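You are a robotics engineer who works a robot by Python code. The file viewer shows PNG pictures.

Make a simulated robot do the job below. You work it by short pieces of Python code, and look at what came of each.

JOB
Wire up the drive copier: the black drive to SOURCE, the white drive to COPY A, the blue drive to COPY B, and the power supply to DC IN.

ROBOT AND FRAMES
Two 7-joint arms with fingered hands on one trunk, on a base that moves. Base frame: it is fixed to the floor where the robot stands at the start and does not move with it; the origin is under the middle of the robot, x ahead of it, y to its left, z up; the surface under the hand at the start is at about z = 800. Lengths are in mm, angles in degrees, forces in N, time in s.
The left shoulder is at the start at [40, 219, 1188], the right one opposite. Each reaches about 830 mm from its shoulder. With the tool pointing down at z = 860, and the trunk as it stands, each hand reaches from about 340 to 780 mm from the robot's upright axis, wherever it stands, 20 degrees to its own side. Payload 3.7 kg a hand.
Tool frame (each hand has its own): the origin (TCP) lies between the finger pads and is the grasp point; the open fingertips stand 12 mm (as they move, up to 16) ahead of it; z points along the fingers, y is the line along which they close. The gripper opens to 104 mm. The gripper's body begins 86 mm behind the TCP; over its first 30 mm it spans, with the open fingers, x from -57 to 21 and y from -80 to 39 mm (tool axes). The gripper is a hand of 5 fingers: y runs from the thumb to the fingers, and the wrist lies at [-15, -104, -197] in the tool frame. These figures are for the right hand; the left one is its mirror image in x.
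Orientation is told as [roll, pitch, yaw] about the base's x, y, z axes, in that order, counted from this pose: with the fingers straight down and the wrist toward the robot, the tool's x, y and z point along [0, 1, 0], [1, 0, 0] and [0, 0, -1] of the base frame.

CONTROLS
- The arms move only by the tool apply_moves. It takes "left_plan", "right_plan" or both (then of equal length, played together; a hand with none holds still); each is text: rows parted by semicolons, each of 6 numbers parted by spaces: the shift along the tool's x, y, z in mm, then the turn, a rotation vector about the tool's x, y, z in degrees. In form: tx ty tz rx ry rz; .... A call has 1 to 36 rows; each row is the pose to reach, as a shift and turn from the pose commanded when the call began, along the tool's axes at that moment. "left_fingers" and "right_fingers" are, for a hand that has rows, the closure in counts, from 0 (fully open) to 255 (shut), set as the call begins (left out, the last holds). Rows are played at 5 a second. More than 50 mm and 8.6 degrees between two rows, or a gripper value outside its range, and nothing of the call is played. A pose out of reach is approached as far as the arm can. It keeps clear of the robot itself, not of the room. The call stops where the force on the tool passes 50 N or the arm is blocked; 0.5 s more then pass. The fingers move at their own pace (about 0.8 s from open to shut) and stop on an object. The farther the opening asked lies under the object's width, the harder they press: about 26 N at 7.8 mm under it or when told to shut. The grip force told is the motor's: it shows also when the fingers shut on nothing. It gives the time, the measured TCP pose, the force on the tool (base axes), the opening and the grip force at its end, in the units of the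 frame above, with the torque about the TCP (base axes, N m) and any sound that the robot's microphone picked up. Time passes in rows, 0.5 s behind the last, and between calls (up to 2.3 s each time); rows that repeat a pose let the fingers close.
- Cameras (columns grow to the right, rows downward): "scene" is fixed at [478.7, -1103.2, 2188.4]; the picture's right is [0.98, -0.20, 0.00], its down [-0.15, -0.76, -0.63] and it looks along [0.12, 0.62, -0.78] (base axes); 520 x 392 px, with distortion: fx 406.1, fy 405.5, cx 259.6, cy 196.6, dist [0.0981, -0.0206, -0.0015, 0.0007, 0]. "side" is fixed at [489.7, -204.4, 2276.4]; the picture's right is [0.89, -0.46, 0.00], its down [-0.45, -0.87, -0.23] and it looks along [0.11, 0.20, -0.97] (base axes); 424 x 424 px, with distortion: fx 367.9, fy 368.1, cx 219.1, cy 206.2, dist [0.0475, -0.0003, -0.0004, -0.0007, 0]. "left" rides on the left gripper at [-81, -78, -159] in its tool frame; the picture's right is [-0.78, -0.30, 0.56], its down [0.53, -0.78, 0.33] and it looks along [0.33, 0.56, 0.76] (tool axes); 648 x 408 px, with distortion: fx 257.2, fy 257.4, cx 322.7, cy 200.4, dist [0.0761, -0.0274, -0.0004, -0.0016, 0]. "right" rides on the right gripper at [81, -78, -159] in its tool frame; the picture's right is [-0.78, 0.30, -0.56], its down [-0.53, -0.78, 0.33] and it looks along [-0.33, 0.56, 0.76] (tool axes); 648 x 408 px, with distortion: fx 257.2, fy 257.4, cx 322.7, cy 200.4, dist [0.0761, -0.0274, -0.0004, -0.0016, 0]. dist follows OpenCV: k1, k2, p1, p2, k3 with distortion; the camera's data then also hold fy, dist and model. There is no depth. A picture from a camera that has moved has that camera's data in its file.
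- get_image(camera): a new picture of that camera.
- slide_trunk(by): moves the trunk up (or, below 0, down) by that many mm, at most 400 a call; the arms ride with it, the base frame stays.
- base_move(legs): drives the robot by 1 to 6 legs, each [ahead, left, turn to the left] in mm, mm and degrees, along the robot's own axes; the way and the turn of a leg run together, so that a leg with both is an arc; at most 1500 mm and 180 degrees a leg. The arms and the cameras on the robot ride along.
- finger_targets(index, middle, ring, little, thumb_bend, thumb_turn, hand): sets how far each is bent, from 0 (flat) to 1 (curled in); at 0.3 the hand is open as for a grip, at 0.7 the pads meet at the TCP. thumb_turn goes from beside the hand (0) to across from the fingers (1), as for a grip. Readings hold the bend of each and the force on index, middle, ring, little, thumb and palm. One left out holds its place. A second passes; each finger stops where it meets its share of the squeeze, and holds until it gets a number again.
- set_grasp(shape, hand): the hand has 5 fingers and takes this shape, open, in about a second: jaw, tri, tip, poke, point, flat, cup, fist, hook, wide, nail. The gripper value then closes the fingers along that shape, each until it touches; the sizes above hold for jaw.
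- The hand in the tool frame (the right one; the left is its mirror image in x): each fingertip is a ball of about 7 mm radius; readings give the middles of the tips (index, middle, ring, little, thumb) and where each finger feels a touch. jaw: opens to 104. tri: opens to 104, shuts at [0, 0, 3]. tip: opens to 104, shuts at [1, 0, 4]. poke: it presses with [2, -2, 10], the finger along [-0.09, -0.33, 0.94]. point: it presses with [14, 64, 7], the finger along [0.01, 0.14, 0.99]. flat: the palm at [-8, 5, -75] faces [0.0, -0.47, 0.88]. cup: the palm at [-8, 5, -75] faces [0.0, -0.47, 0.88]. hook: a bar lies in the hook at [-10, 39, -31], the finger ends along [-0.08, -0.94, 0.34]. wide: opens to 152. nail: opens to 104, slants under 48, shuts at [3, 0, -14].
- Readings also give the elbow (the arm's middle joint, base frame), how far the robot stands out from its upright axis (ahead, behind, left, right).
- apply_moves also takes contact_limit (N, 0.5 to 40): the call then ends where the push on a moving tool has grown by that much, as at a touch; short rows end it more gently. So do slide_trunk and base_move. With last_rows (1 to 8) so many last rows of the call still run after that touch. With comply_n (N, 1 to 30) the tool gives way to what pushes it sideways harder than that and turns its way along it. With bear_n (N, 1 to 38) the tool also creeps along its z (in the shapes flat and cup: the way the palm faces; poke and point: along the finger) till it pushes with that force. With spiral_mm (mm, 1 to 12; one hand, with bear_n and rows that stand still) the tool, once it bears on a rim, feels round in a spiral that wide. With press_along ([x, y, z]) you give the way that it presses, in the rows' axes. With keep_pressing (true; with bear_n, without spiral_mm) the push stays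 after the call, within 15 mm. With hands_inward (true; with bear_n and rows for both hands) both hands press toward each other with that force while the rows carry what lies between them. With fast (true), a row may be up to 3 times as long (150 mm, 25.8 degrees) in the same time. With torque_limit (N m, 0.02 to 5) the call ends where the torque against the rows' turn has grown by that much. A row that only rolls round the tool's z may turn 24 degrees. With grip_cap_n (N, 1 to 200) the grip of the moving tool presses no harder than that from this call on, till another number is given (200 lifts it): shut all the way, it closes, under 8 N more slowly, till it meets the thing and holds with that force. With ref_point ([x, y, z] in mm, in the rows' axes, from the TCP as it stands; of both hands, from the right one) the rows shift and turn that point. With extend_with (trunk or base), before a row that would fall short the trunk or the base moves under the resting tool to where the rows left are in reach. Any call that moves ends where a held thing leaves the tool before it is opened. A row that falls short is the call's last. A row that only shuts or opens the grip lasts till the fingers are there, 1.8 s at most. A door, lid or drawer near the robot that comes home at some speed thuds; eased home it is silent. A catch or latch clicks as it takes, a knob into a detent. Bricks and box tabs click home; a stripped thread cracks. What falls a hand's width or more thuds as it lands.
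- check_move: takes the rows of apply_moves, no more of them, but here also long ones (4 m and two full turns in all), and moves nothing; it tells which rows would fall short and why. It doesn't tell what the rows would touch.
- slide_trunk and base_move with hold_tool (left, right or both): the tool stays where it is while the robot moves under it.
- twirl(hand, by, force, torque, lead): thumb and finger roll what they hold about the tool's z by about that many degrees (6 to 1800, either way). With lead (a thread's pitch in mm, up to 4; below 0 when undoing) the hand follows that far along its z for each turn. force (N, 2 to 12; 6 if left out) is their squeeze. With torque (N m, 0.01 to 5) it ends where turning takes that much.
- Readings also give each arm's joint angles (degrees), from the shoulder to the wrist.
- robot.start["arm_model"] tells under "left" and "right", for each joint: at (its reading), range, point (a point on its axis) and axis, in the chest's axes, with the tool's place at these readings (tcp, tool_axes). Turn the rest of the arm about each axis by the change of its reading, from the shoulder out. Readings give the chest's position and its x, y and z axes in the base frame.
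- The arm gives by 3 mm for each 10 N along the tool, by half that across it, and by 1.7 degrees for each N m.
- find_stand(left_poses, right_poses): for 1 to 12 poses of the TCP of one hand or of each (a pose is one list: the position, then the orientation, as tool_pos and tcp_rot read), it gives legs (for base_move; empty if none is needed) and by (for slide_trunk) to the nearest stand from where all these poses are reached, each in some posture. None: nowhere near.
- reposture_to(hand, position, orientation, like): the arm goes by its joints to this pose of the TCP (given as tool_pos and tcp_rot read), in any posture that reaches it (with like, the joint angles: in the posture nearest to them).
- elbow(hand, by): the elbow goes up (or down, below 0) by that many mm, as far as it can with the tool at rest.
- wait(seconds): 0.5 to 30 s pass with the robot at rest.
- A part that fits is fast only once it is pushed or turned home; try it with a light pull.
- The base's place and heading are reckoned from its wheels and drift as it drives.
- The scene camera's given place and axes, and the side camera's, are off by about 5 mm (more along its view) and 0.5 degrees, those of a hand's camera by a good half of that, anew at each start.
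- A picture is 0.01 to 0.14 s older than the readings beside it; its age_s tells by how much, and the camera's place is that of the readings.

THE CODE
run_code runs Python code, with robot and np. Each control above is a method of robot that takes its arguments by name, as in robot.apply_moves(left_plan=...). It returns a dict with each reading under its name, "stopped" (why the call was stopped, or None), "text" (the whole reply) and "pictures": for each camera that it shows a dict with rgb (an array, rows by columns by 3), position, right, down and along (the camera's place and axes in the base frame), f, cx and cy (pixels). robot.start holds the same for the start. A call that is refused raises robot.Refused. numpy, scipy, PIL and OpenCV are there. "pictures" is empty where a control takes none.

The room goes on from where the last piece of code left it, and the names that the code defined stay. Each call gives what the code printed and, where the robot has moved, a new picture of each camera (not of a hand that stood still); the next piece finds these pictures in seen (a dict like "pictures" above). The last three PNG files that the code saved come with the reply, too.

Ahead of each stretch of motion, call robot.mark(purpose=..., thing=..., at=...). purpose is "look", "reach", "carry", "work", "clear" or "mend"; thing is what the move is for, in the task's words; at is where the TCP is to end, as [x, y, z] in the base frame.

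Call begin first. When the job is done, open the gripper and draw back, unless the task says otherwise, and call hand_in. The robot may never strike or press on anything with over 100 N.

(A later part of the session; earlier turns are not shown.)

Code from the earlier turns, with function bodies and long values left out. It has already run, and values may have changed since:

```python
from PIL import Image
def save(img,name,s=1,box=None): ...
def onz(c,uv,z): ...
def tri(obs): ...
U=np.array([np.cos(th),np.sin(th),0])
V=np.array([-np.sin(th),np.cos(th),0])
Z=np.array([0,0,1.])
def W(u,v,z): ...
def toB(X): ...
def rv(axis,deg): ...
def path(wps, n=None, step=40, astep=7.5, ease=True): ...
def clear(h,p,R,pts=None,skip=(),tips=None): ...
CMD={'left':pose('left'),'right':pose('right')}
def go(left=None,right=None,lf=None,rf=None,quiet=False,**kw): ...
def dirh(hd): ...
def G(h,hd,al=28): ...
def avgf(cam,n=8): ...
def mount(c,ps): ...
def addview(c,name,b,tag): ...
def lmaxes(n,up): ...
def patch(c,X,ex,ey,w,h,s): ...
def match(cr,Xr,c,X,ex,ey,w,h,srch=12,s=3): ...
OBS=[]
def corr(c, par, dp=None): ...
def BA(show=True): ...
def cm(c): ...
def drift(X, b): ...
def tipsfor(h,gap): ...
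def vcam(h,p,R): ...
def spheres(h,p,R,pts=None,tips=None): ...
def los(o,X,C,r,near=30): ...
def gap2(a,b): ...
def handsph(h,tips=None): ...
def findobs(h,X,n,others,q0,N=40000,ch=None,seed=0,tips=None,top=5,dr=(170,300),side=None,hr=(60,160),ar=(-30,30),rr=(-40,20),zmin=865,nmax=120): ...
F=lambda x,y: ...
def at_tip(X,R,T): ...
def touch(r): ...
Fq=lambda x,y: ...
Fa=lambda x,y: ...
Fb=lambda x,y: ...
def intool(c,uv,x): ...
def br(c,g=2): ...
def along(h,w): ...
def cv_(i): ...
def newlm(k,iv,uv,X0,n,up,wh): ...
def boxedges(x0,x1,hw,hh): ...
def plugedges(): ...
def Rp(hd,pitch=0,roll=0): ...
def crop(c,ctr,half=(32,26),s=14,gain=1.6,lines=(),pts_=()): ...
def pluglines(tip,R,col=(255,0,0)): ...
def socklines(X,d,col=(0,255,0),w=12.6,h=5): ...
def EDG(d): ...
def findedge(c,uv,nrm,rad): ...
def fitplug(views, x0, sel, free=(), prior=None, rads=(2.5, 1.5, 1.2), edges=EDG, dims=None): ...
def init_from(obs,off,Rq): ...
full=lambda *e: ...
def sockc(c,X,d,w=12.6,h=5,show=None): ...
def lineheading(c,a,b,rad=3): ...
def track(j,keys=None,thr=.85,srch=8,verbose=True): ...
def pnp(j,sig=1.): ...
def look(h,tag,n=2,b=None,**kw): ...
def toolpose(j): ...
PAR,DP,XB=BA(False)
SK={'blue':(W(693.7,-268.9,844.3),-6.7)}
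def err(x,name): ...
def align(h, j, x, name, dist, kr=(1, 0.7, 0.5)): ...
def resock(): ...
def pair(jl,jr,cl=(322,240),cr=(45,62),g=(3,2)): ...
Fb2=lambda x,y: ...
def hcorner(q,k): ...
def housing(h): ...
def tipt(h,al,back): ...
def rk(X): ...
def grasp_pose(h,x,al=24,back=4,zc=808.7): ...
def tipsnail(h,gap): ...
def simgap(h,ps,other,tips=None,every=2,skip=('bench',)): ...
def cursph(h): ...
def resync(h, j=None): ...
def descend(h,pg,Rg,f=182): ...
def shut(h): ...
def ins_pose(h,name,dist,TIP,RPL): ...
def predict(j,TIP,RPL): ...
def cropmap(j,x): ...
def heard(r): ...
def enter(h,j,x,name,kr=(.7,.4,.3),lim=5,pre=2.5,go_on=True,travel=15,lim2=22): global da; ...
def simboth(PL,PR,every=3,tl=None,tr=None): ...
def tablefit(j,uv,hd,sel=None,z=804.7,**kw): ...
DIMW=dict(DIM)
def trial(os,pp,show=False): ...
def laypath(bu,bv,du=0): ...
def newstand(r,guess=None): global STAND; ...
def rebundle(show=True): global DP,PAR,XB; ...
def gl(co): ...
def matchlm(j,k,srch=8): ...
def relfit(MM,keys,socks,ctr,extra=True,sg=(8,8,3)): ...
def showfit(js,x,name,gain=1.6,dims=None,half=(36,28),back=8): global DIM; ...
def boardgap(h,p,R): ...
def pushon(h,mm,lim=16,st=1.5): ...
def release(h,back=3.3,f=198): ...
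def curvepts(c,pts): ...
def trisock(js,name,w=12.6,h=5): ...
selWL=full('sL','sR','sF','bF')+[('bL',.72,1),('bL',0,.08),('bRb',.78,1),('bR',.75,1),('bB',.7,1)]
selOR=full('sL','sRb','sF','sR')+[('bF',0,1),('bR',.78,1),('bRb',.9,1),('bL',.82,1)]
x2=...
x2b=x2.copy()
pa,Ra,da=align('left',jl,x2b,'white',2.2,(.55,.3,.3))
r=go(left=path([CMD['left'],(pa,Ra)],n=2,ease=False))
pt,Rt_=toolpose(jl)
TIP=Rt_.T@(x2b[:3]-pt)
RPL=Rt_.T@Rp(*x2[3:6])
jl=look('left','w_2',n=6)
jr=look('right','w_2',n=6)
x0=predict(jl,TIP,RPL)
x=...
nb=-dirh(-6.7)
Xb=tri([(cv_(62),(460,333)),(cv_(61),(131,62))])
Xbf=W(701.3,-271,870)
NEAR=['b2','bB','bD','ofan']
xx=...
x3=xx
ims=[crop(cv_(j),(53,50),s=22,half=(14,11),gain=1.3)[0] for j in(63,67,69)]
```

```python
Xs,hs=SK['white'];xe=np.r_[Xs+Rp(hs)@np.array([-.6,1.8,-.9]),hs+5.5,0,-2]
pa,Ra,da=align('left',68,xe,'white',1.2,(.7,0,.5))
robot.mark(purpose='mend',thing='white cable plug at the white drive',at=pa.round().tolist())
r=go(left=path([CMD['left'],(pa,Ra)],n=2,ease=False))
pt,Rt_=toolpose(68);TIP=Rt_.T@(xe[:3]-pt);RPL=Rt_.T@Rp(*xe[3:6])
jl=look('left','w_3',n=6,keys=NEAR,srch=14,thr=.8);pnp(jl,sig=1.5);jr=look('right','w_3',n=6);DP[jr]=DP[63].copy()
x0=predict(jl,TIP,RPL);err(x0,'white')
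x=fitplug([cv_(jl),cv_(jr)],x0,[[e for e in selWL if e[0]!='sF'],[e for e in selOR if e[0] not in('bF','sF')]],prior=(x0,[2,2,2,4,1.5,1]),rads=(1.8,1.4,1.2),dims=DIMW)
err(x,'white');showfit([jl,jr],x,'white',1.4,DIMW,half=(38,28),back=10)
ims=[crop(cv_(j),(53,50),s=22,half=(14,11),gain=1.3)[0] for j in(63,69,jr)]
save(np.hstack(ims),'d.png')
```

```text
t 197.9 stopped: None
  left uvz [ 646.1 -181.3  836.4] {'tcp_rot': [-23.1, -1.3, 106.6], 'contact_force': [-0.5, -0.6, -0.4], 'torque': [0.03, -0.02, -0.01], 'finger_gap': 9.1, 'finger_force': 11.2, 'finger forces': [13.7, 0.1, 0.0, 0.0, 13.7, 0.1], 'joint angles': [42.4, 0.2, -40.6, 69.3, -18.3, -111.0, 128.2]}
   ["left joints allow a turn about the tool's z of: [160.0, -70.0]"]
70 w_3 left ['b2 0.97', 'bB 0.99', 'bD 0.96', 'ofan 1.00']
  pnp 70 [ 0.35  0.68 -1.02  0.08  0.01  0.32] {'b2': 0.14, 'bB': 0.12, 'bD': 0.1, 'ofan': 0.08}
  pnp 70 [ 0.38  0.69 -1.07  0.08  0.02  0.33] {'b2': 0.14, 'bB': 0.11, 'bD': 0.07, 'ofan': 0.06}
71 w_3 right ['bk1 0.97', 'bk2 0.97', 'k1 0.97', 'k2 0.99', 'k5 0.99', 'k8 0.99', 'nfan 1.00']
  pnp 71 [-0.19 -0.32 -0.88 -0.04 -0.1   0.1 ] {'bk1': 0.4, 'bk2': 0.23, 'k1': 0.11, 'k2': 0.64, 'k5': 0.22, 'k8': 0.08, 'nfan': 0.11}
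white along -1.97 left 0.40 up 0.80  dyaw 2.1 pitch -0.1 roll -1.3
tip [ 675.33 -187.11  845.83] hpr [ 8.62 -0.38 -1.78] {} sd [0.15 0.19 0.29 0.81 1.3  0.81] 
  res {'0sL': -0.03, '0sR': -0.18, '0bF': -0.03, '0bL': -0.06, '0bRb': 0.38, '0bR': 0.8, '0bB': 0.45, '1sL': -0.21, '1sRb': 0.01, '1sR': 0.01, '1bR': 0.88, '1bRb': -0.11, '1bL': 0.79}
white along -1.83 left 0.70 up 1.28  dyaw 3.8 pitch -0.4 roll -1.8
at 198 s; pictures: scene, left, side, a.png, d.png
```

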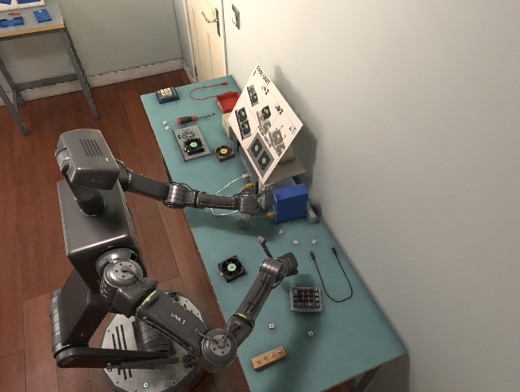

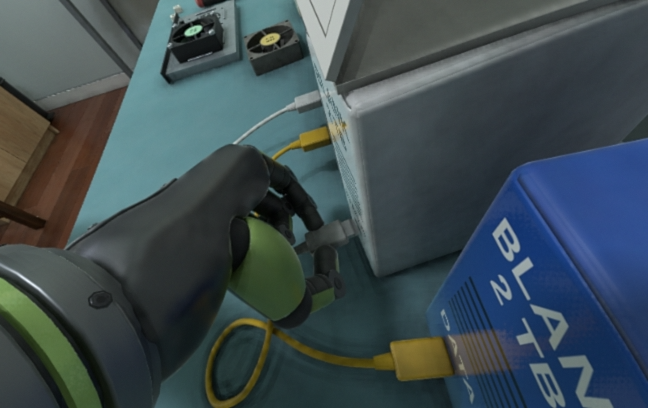

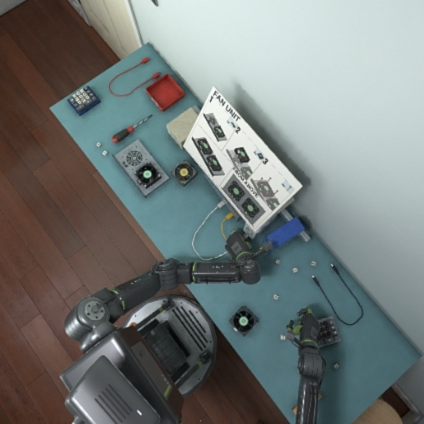

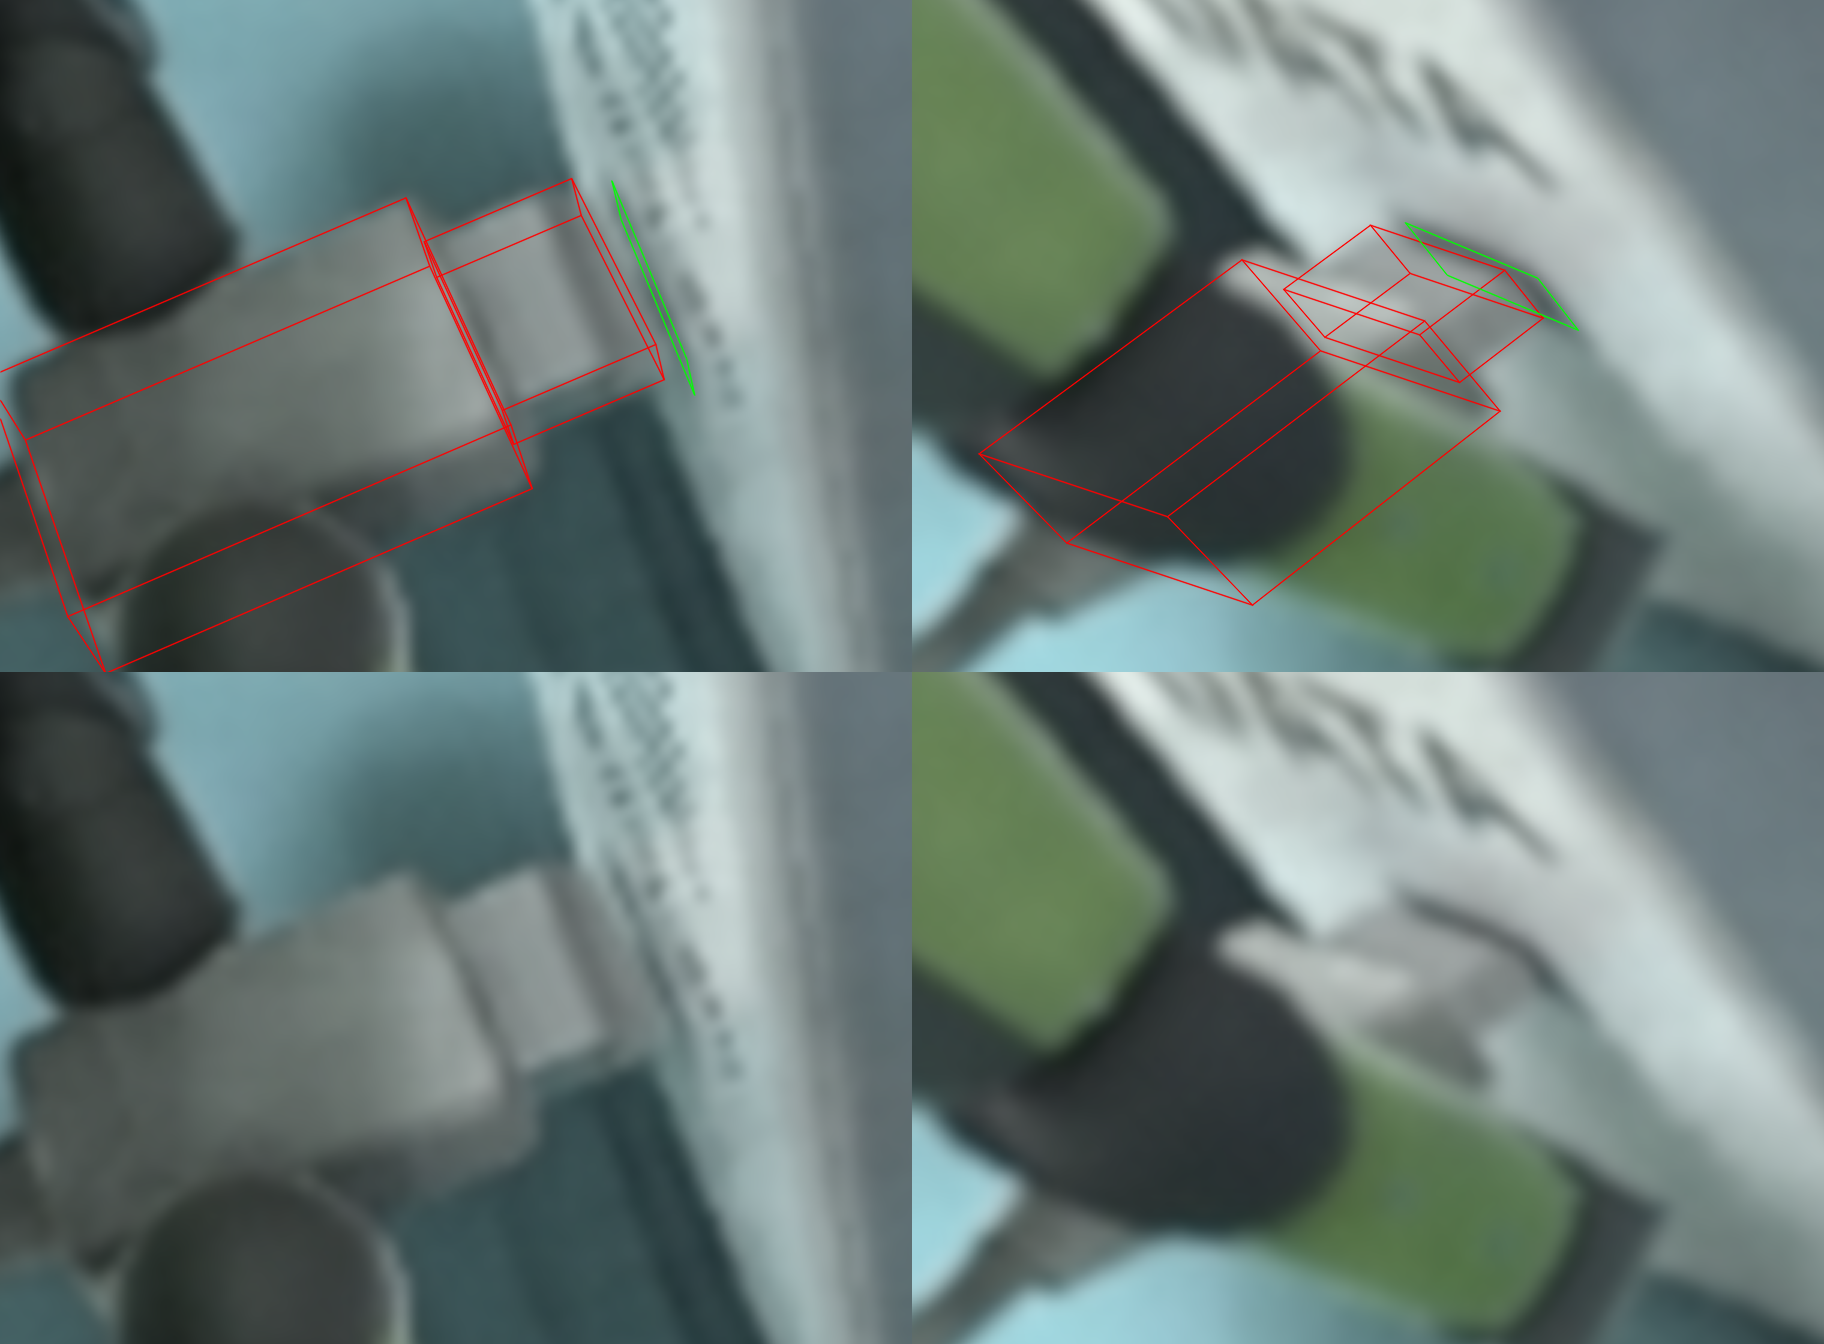

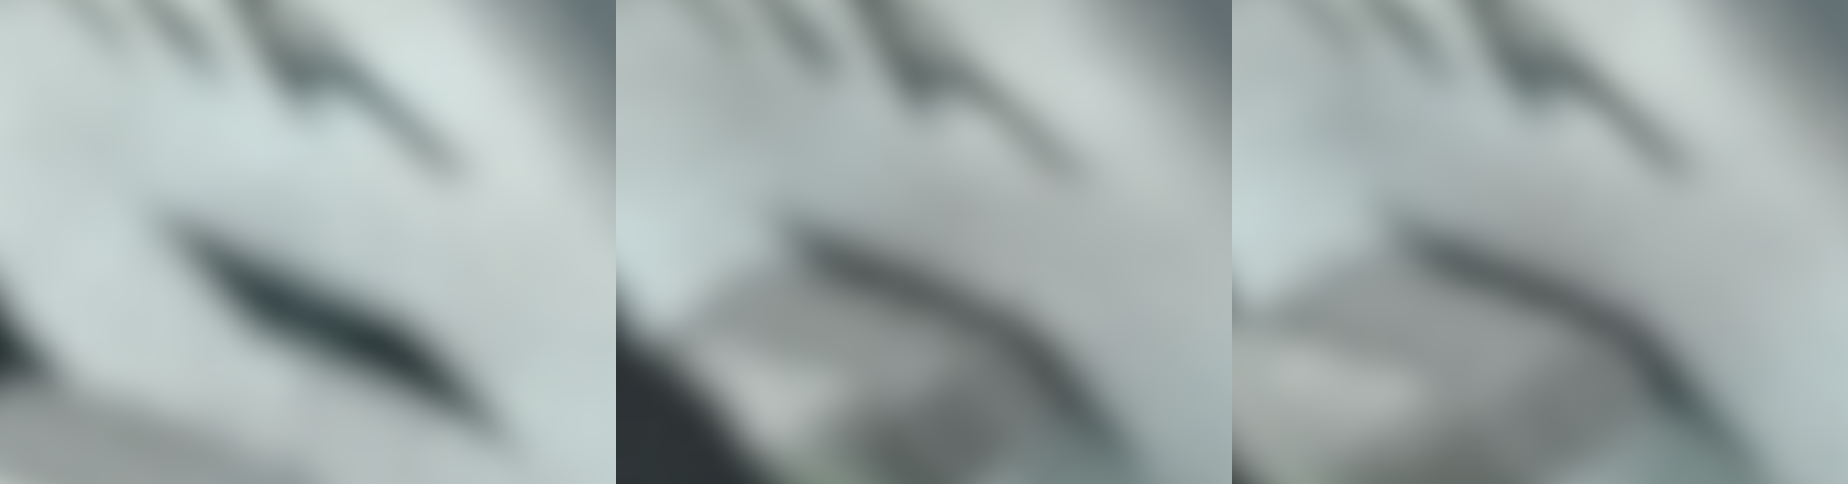

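```python
xe=np.r_[Xs+Rp(hs)@np.array([-1.85,.5,.95]),hs+3,-.3,-1.5]
robot.mark(purpose='work',thing='white cable plug into the white drive',at=(CMD['left'][0]+da*11).round().tolist())
r=enter('left',jl,xe,'white',kr=(.55,0,.3),pre=1.5,travel=7.5,lim2=20)
jl=look('left','w_in',n=2,keys=NEAR,srch=14,thr=.8);jr=look('right','w_in',n=2);DP[jr]=DP[63].copy()
pair(jl,jr,cl=(345,232),cr=(50,55),g=(1.5,1.3))
```

```text
t 199.9 stopped: stopped in row 7 (left hand): the force on the tool changed by as much as was asked; the commanded pose now lies on the row's line, as far along as the tool got
  left uvz [ 649.5 -178.9  835.9] {'tcp_rot': [-23.1, -1.9, 105.1], 'contact_force': [-2.7, 0.7, -0.3], 'torque': [-0.03, -0.03, 0.02], 'finger_gap': 9.0, 'finger_force': 20.7, 'finger forces': [22.2, 0.1, 0.0, 0.0, 20.8, 0.1], 'joint angles': [42.5, 0.6, -40.9, 69.1, -18.3, -109.7, 127.0]}
   ["left joints allow a turn about the tool's z of: [150.0, -70.0]", "stopped in row 7 (left hand): the force on the tool changed by as much as was asked; the commanded pose now lies on the row's line, as far along as the tool got"]
depth 1.7 []
72 w_in left ['b2 0.94', 'bB 0.94', 'bD 0.95', 'ofan 1.00']
  pnp 72 [-1.36  0.66 -1.39  0.07  0.    0.1 ] {'b2': 0.21, 'bB': 0.18, 'bD': 0.06, 'ofan': 0.06}
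73 w_in right ['bk1 0.97', 'bk2 1.00', 'k1 0.98', 'k2 0.99', 'k5 0.99', 'k8 1.00', 'nfan 1.00']
  pnp 73 [-0.13 -0.29 -1.   -0.03 -0.08  0.11] {'bk1': 0.46, 'bk2': 0.23, 'k1': 0.13, 'k2': 0.66, 'k5': 0.23, 'k8': 0.1, 'nfan': 0.11}
at 200 s; pictures: scene, left, side, a.png
```

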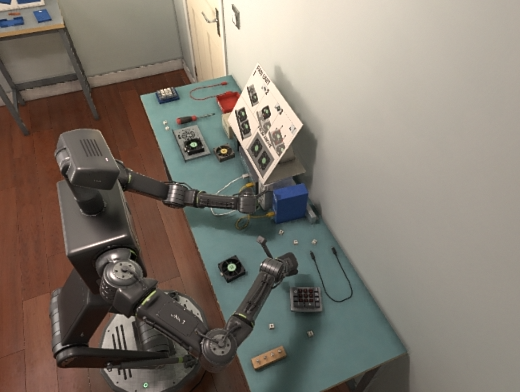

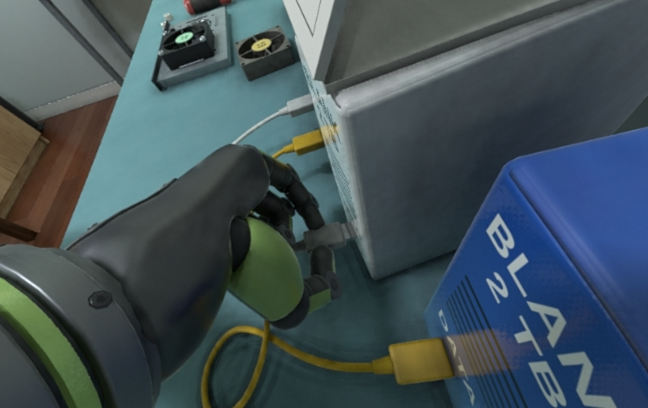

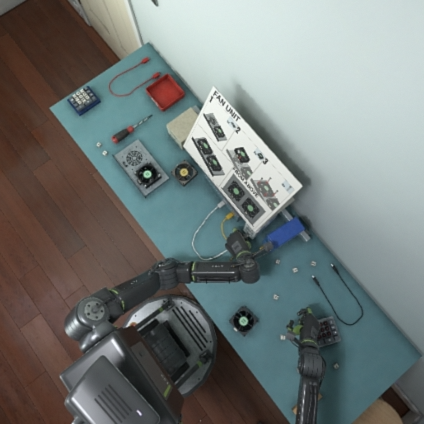

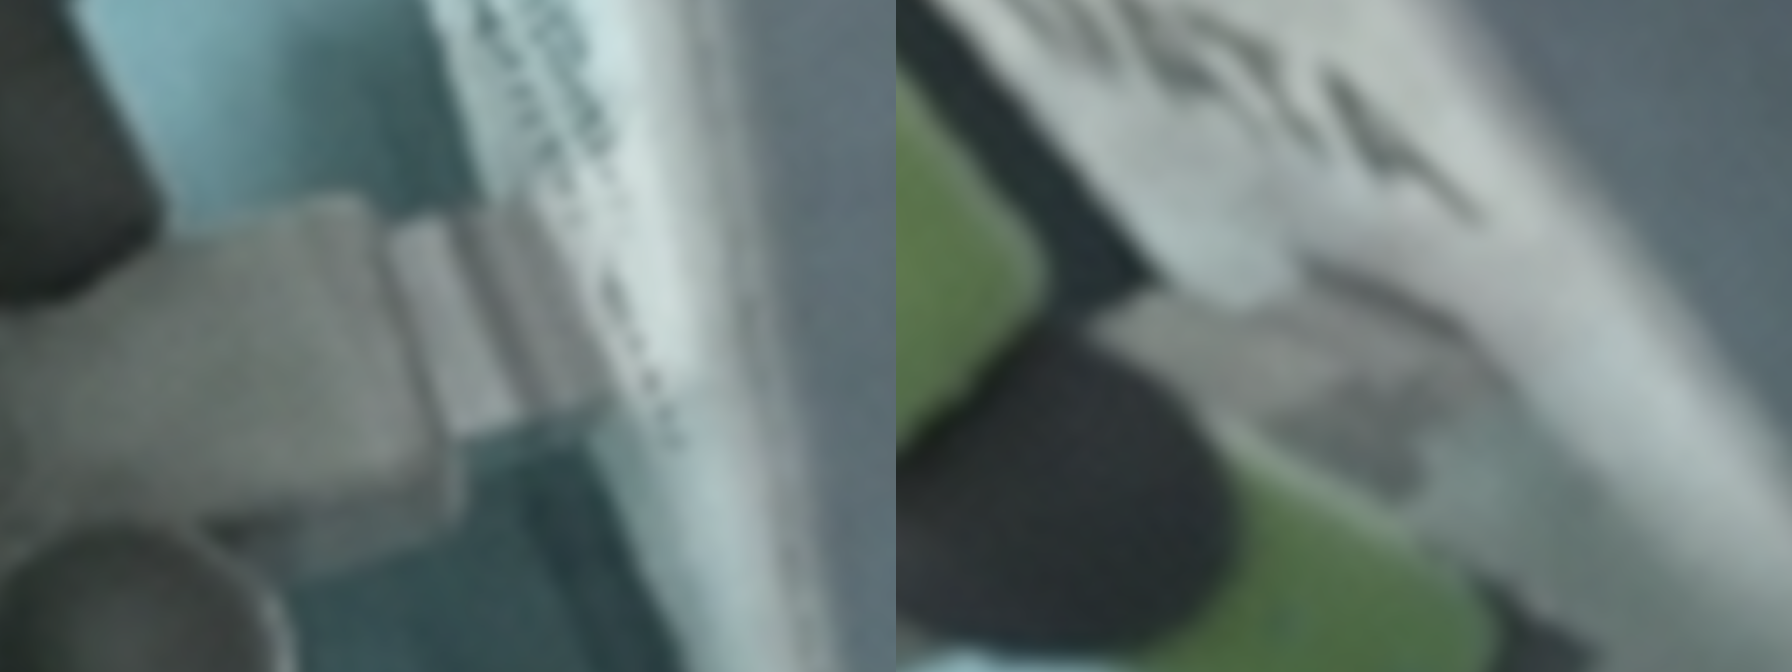

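```python
print(r['left_fingertips'],touch(r))
jl=look('left','w_in',n=8,keys=NEAR,srch=14,thr=.8);pnp(jl,sig=1.5);jr=look('right','w_in',n=8);DP[jr]=DP[63].copy()
pt,Rt_=toolpose(70);TIP=Rt_.T@(xe[:3]-pt);RPL=Rt_.T@Rp(*xe[3:6])
x0=predict(jl,TIP,RPL);err(x0,'white');x0[3]-=4;x0[:3]-=U*1.+V*1
x=fitplug([cv_(jl),cv_(jr)],x0,[[e for e in selWL if e[0]!='sF'],[e for e in selOR if e[0] not in('bF','sF')]],prior=(x0,[2,2,2,5,2,1]),rads=(2.2,1.5,1.2),dims=DIMW)
err(x,'white');showfit([jl,jr],x,'white',1.4,DIMW,half=(38,28),back=10)
ims=[crop(cv_(j),(53,50),s=22,half=(14,11),gain=1.3)[0] for j in(63,67,jr)]
save(np.hstack(ims),'d.png')
```

```text
[[-3.6, 10.4, -12.4], [8.6, -2.6, -58.9], [25.1, -3.4, -65.5], [36.8, -5.8, -70.7], [-1.9, -15.3, -14.2]] ['left_touch: [[-1.8, 7.4, -10.6], -, -, -, [-0.1, -10.0, -12.3]]']
74 w_in left ['b2 0.94', 'bB 0.94', 'bD 0.98', 'ofan 1.00']
  pnp 74 [-1.35  0.66 -1.37  0.07  0.01  0.09] {'b2': 0.23, 'bB': 0.18, 'bD': 0.05, 'ofan': 0.06}
  pnp 74 [-1.34  0.67 -1.4   0.07  0.01  0.1 ] {'b2': 0.22, 'bB': 0.17, 'bD': 0.08, 'ofan': 0.05}
75 w_in right ['bk1 0.97', 'bk2 1.00', 'k1 0.98', 'k2 0.99', 'k5 0.99', 'k8 1.00', 'nfan 1.00']
  pnp 75 [-0.13 -0.29 -1.   -0.03 -0.08  0.11] {'bk1': 0.46, 'bk2': 0.24, 'k1': 0.13, 'k2': 0.66, 'k5': 0.23, 'k8': 0.1, 'nfan': 0.11}
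white along 1.96 left 1.43 up -0.49  dyaw 1.2 pitch -0.3 roll -0.9
tip [ 679.19 -188.84  845.23] hpr [-0.19 -0.08 -3.17] {} sd [0.18 0.29 0.32 1.26 1.38 0.89] 
  res {'0sL': -0.1, '0sR': -0.48, '0bF': -0.15, '0bL': -0.27, '0bRb': 0.42, '0bR': 0.5, '0bB': 0.18, '1sL': 0.07, '1sRb': -0.48, '1sR': -0.62, '1bR': 0.01, '1bRb': 0.13, '1bL': 0.83}
white along 1.86 left -1.34 up 0.67  dyaw -5.0 pitch -0.1 roll -3.2
at 200 s; pictures: a.png, d.png
```

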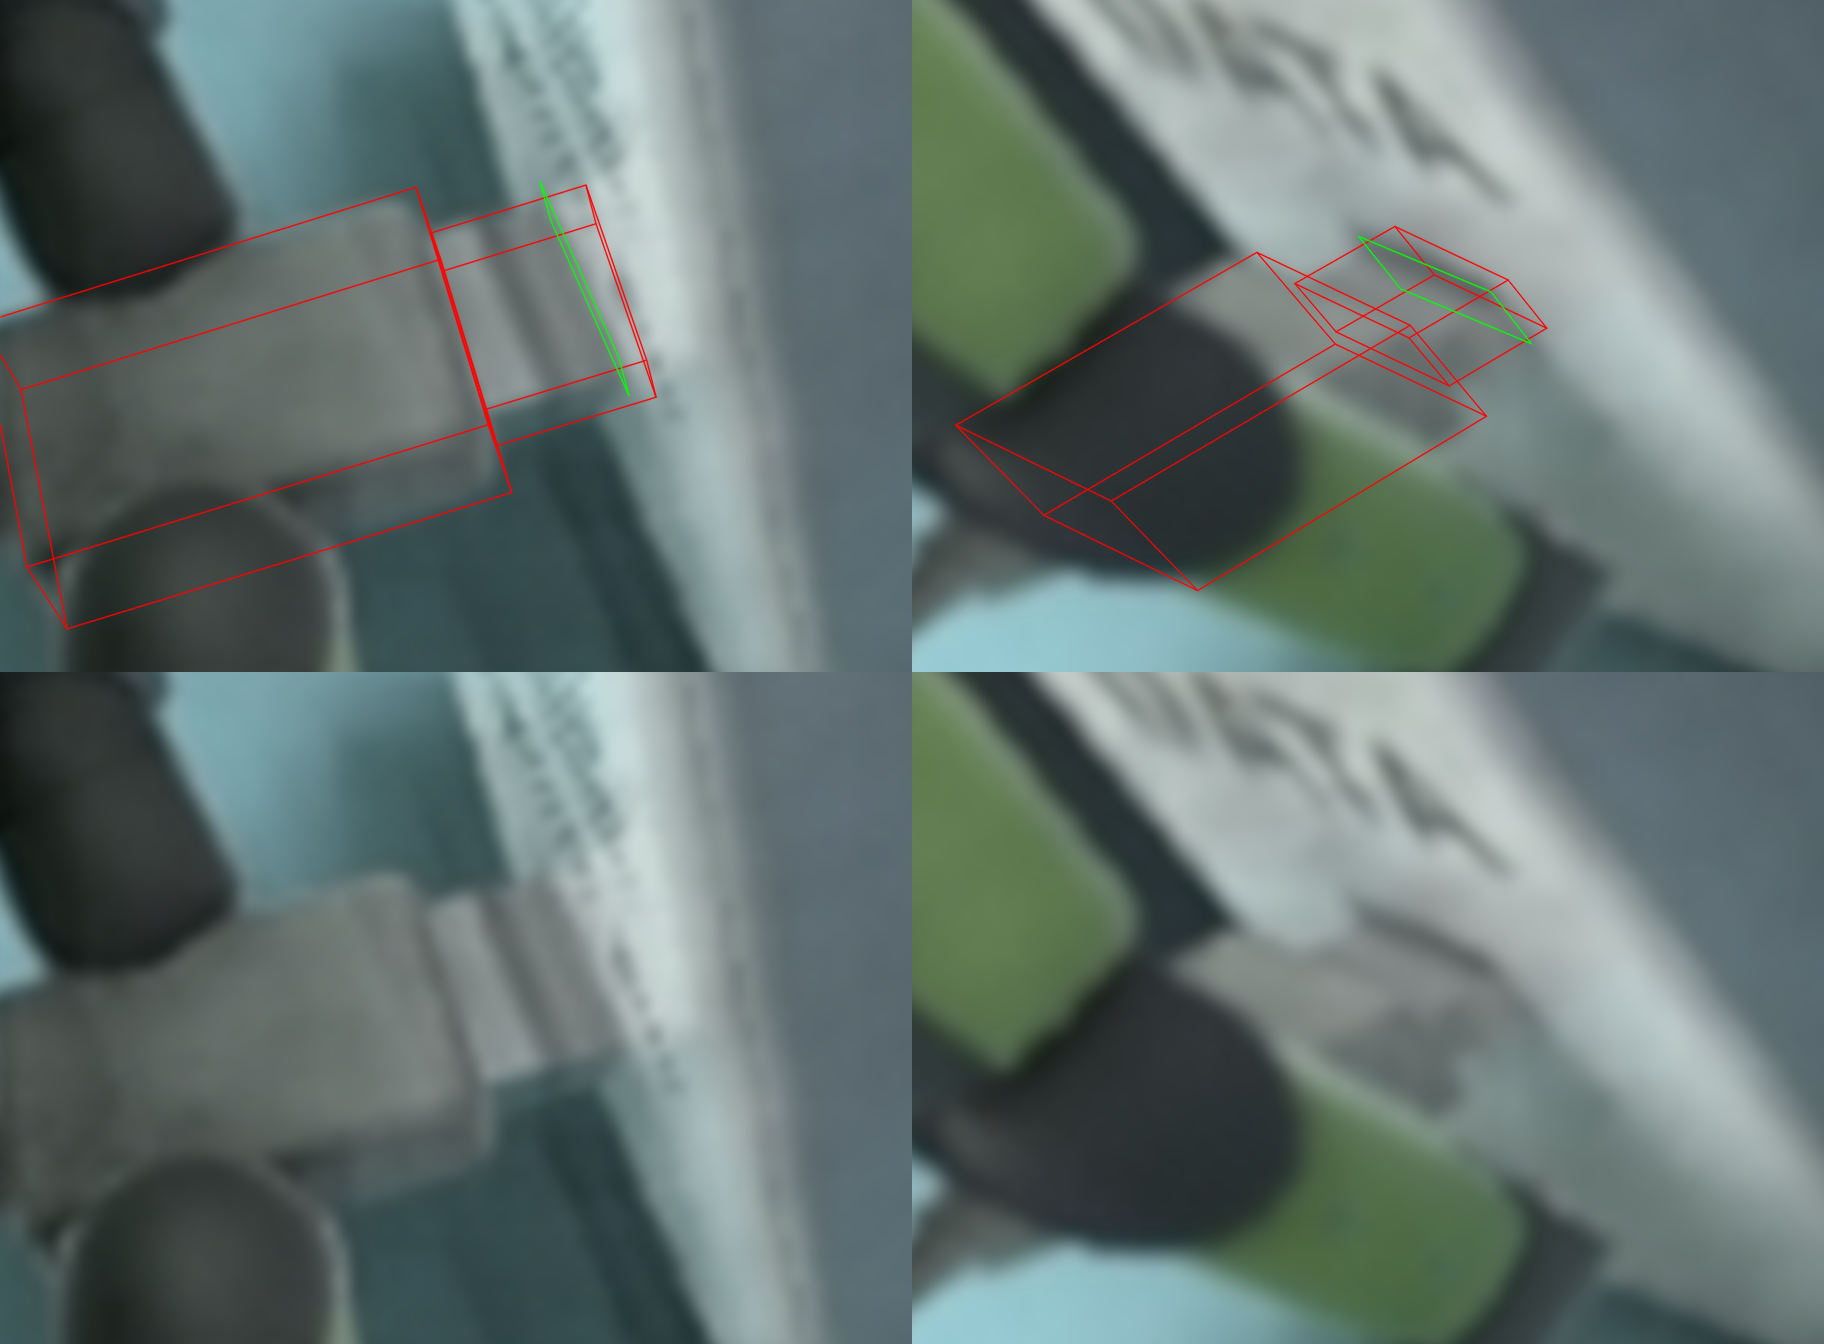

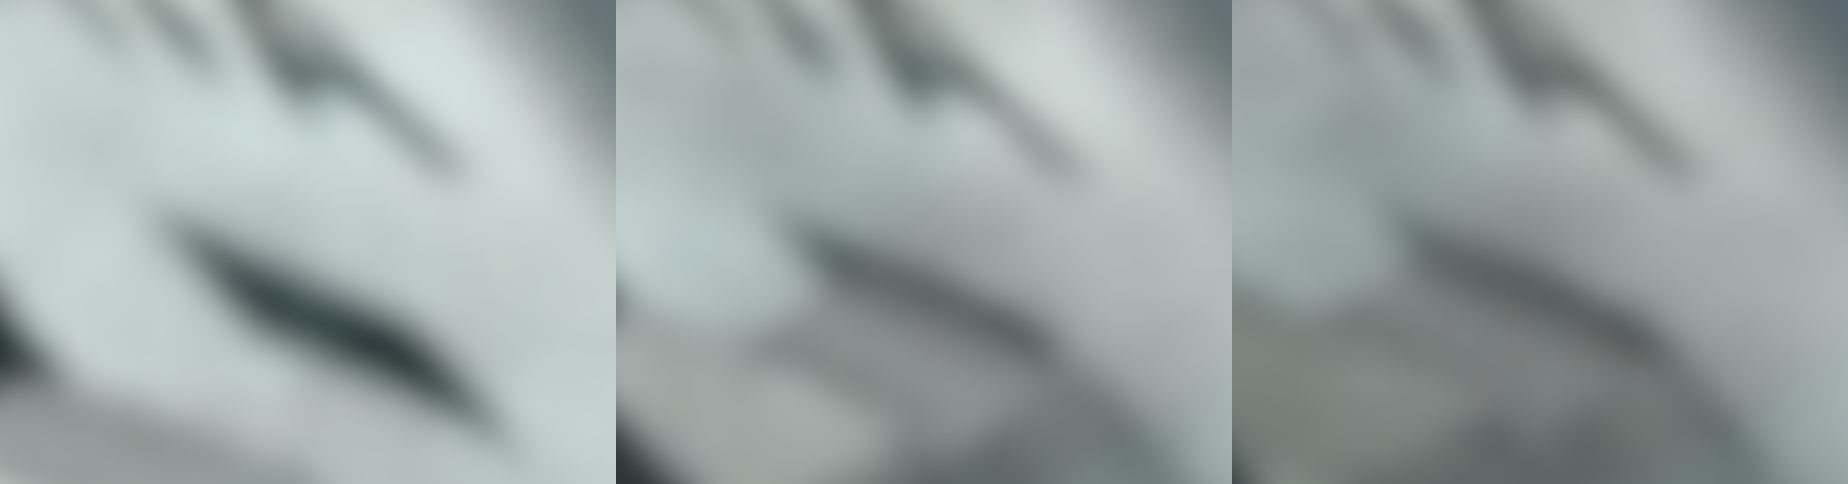

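```python
def swing(h,j,Xtip,dyaw,adv=1.5,dz=0,dl=0):
    pt,Rt_=toolpose(j);tt=Rt_.T@(Xtip-pt);p,R=CMD[h];Rn=rv(Z,dyaw)@R
    return p+R@tt-Rn@tt+da*adv+Z*dz+np.cross(Z,da)*dl,Rn
pa,Ra=swing('left',jl,x[:3],4.5,1.0,dl=-.3)
robot.mark(purpose='work',thing='white cable plug into the white drive',at=(pa+da*7.5).round().tolist())
ps=path([CMD['left'],(pa,Ra)],n=2,ease=False)+[(pa+da*s,Ra) for s in np.arange(1.5,7.6,1.5)]
r=go(left=ps,contact_limit=18);F=np.array(r['left_contact_force']);print(F@da,F@np.cross(Z,da),heard(r),touch(r))
jl=look('left','w_in',n=3,keys=NEAR,srch=16,thr=.8);jr=look('right','w_in',n=3);DP[jr]=DP[63].copy()
pair(jl,jr,cl=(335,235),cr=(50,55),g=(1.7,1.3))
```

```text
t 201.5 stopped: None
  left uvz [ 654.7 -182.4  836.4] {'tcp_rot': [-22.8, -1.8, 109.4], 'contact_force': [-8.8, -1.1, 0.0], 'torque': [-0.01, -0.09, 0.06], 'finger_gap': 9.0, 'finger_force': 26.0, 'finger forces': [26.4, 0.0, 0.0, 0.0, 24.0, 0.0], 'joint angles': [46.1, -1.1, -42.7, 62.1, -15.4, -110.3, 132.2]}
   ["left joints allow a turn about the tool's z of: [160.0, -60.0]"]
-8.771521828736521 1.3074792508608752 [] ['left_touch: [[-1.8, 7.2, -11.9], -, -, -, [0.4, -10.4, -10.4]]']
76 w_in left ['b2 0.91', 'bB 0.92', 'bD 0.93']
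  pnp 76 [-0.7  -0.03 -0.15  0.08 -0.01  0.04] {'b2': 0.28, 'bB': 0.19, 'bD': 0.1}
77 w_in right ['bk1 1.00', 'bk2 0.99', 'k1 0.96', 'k2 0.99', 'k5 0.98', 'k8 0.95', 'nfan 1.00']
  pnp 77 [-0.25 -0.2  -0.8  -0.03 -0.08  0.11] {'bk1': 0.43, 'bk2': 0.11, 'k1': 0.14, 'k2': 0.7, 'k5': 0.15, 'k8': 0.11, 'nfan': 0.11}
at 202 s; pictures: scene, left, side, a.png
```

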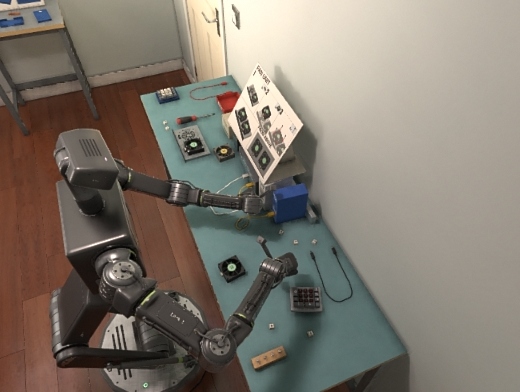

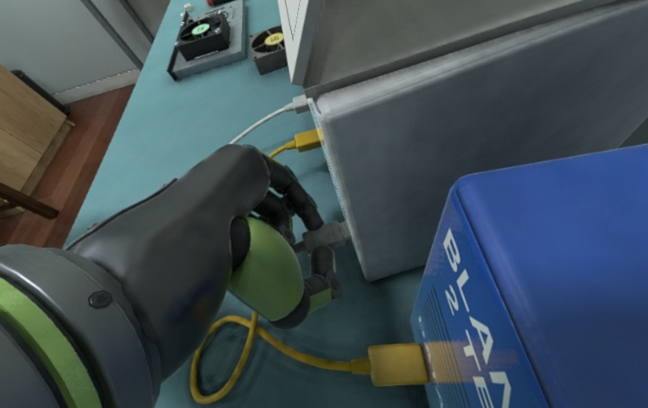

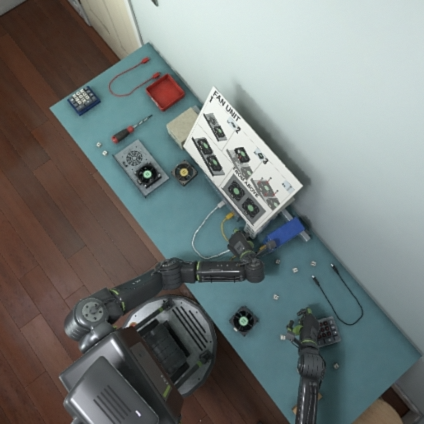

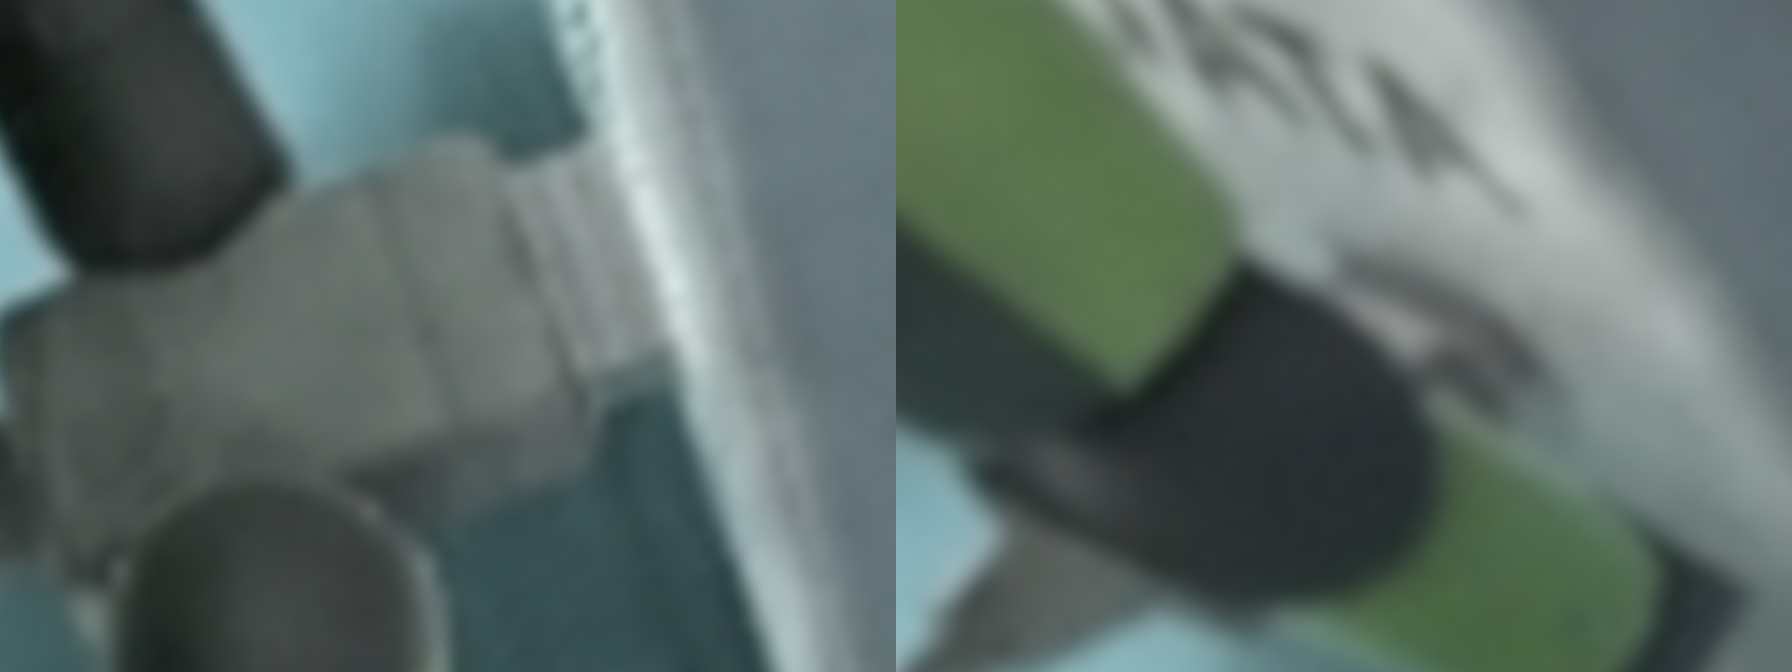

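```python
p_,R_=CMD['left']
print([clear('left',p_+da*s,R_,None,('white','yarch','ycoil','bench'),tipsnail('left',10)) for s in(0,15,30)])
robot.mark(purpose='work',thing='white cable plug into the white drive',at=(p_+da*10).round().tolist())
r=pushon('left',10,lim=9,st=2)
jl=look('left','w_in',n=2,keys=NEAR,srch=16,thr=.8);jr=look('right','w_in',n=2);DP[jr]=DP[63].copy()
pair(jl,jr,cl=(335,235),cr=(58,50),g=(1.7,1.3))
```

```text
[('copier', np.float64(31.1), 13), ('copier', np.float64(22.9), 15), ('blue', np.float64(12.0), 32)]
[ 664.4 -181.   835.5] F along -8.9 left 0.5 up -0.3 [-0.04, -0.14, 0.03] [25.0, 0.1, 0.0, 0.0, 23.8, 0.1] [] None ['left_touch: [[-2.0, 6.8, -12.6], -, -, -, [-0.3, -10.6, -12.9]]']
78 w_in left ['bB 0.71-']
79 w_in right ['bk1 0.97', 'bk2 0.96', 'k1 0.97', 'k2 0.99', 'k5 0.98', 'k8 0.97', 'nfan 1.00']
  pnp 79 [-0.24 -0.31 -0.79 -0.03 -0.08  0.1 ] {'bk1': 0.46, 'bk2': 0.08, 'k1': 0.09, 'k2': 0.7, 'k5': 0.16, 'k8': 0.12, 'nfan': 0.11}
at 203 s; pictures: scene, left, side, a.png
```

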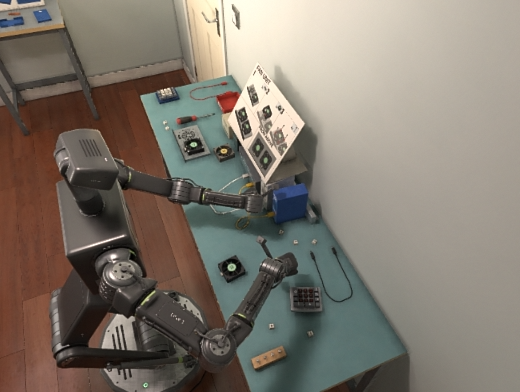

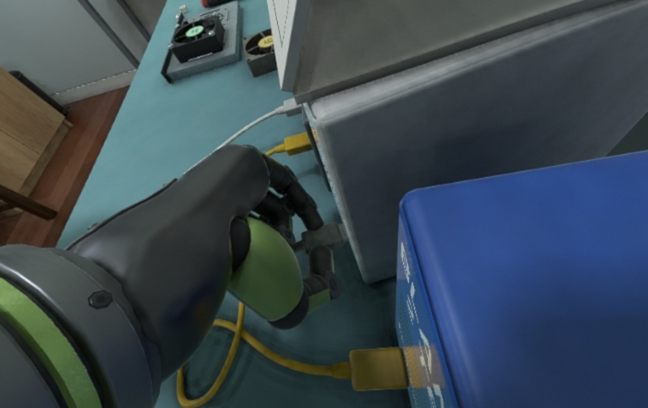

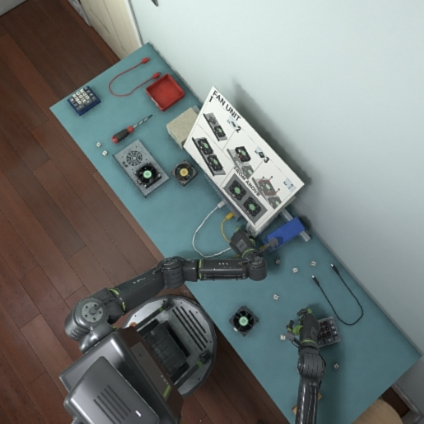

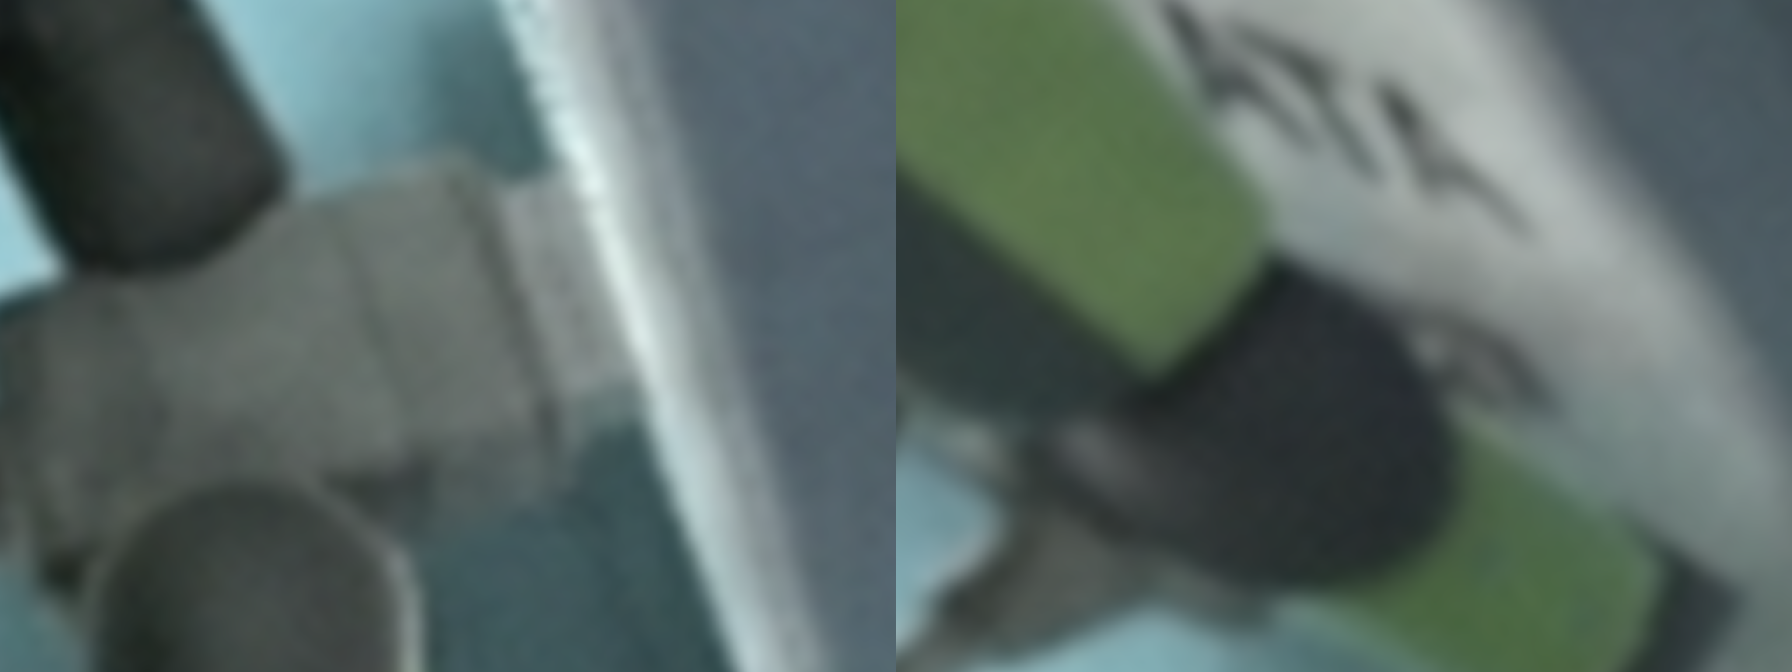

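```python
jl=look('left','w_in',n=6,keys=['ofan']);c=cv_(jl);DP[jl]=np.array([-1,.3,-1,.07,0,.1])
c=cv_(jl)
for j,a,b in((74,(362,112),(520,68)),(jl,(340,116),(560,62))):
    cc=cv_(j);print(j,lineheading(cc,onz(cc,a,962),onz(cc,b,962),4))
pt,Rt_=toolpose(74);TIP=Rt_.T@(x[:3]-pt);RPL=Rt_.T@Rp(*x[3:6]);x0=predict(jl,TIP,RPL)
xx=fitplug([c],x0,[[e for e in selWL if e[0] not in('sF','sL','sR')]+[('sL',0,.4),('sR',0,.4)]],prior=(x0,[2,2,.5,5,1,1]),rads=(2.2,1.5,1.2),dims=DIMW)
showfit([jl],xx,None,1.7,DIMW,half=(44,30),back=14);save(br(c,1.6),'d.png',1.8)
```

```text
80 w_in left []
74 (np.float64(-10.442984317225331), array([ 705.8, -216.9,  962. ]), np.float64(1.7281742267666824))
80 (np.float64(-4.936789434646514), array([ 724.5, -216.8,  962. ]), np.float64(1.5918873512578289))
tip [ 692.38 -187.88  841.14] hpr [ 5.2  -0.34 -3.68] {} sd [0.25 0.48 1.09 0.74 0.96 0.92] 
  res {'0bF': 0.05, '0bL': -0.24, '0bRb': 0.11, '0bR': 0.21, '0bB': -0.05, '0sL': 0.02, '0sR': -0.74}
at 203 s; pictures: a.png, d.png
```

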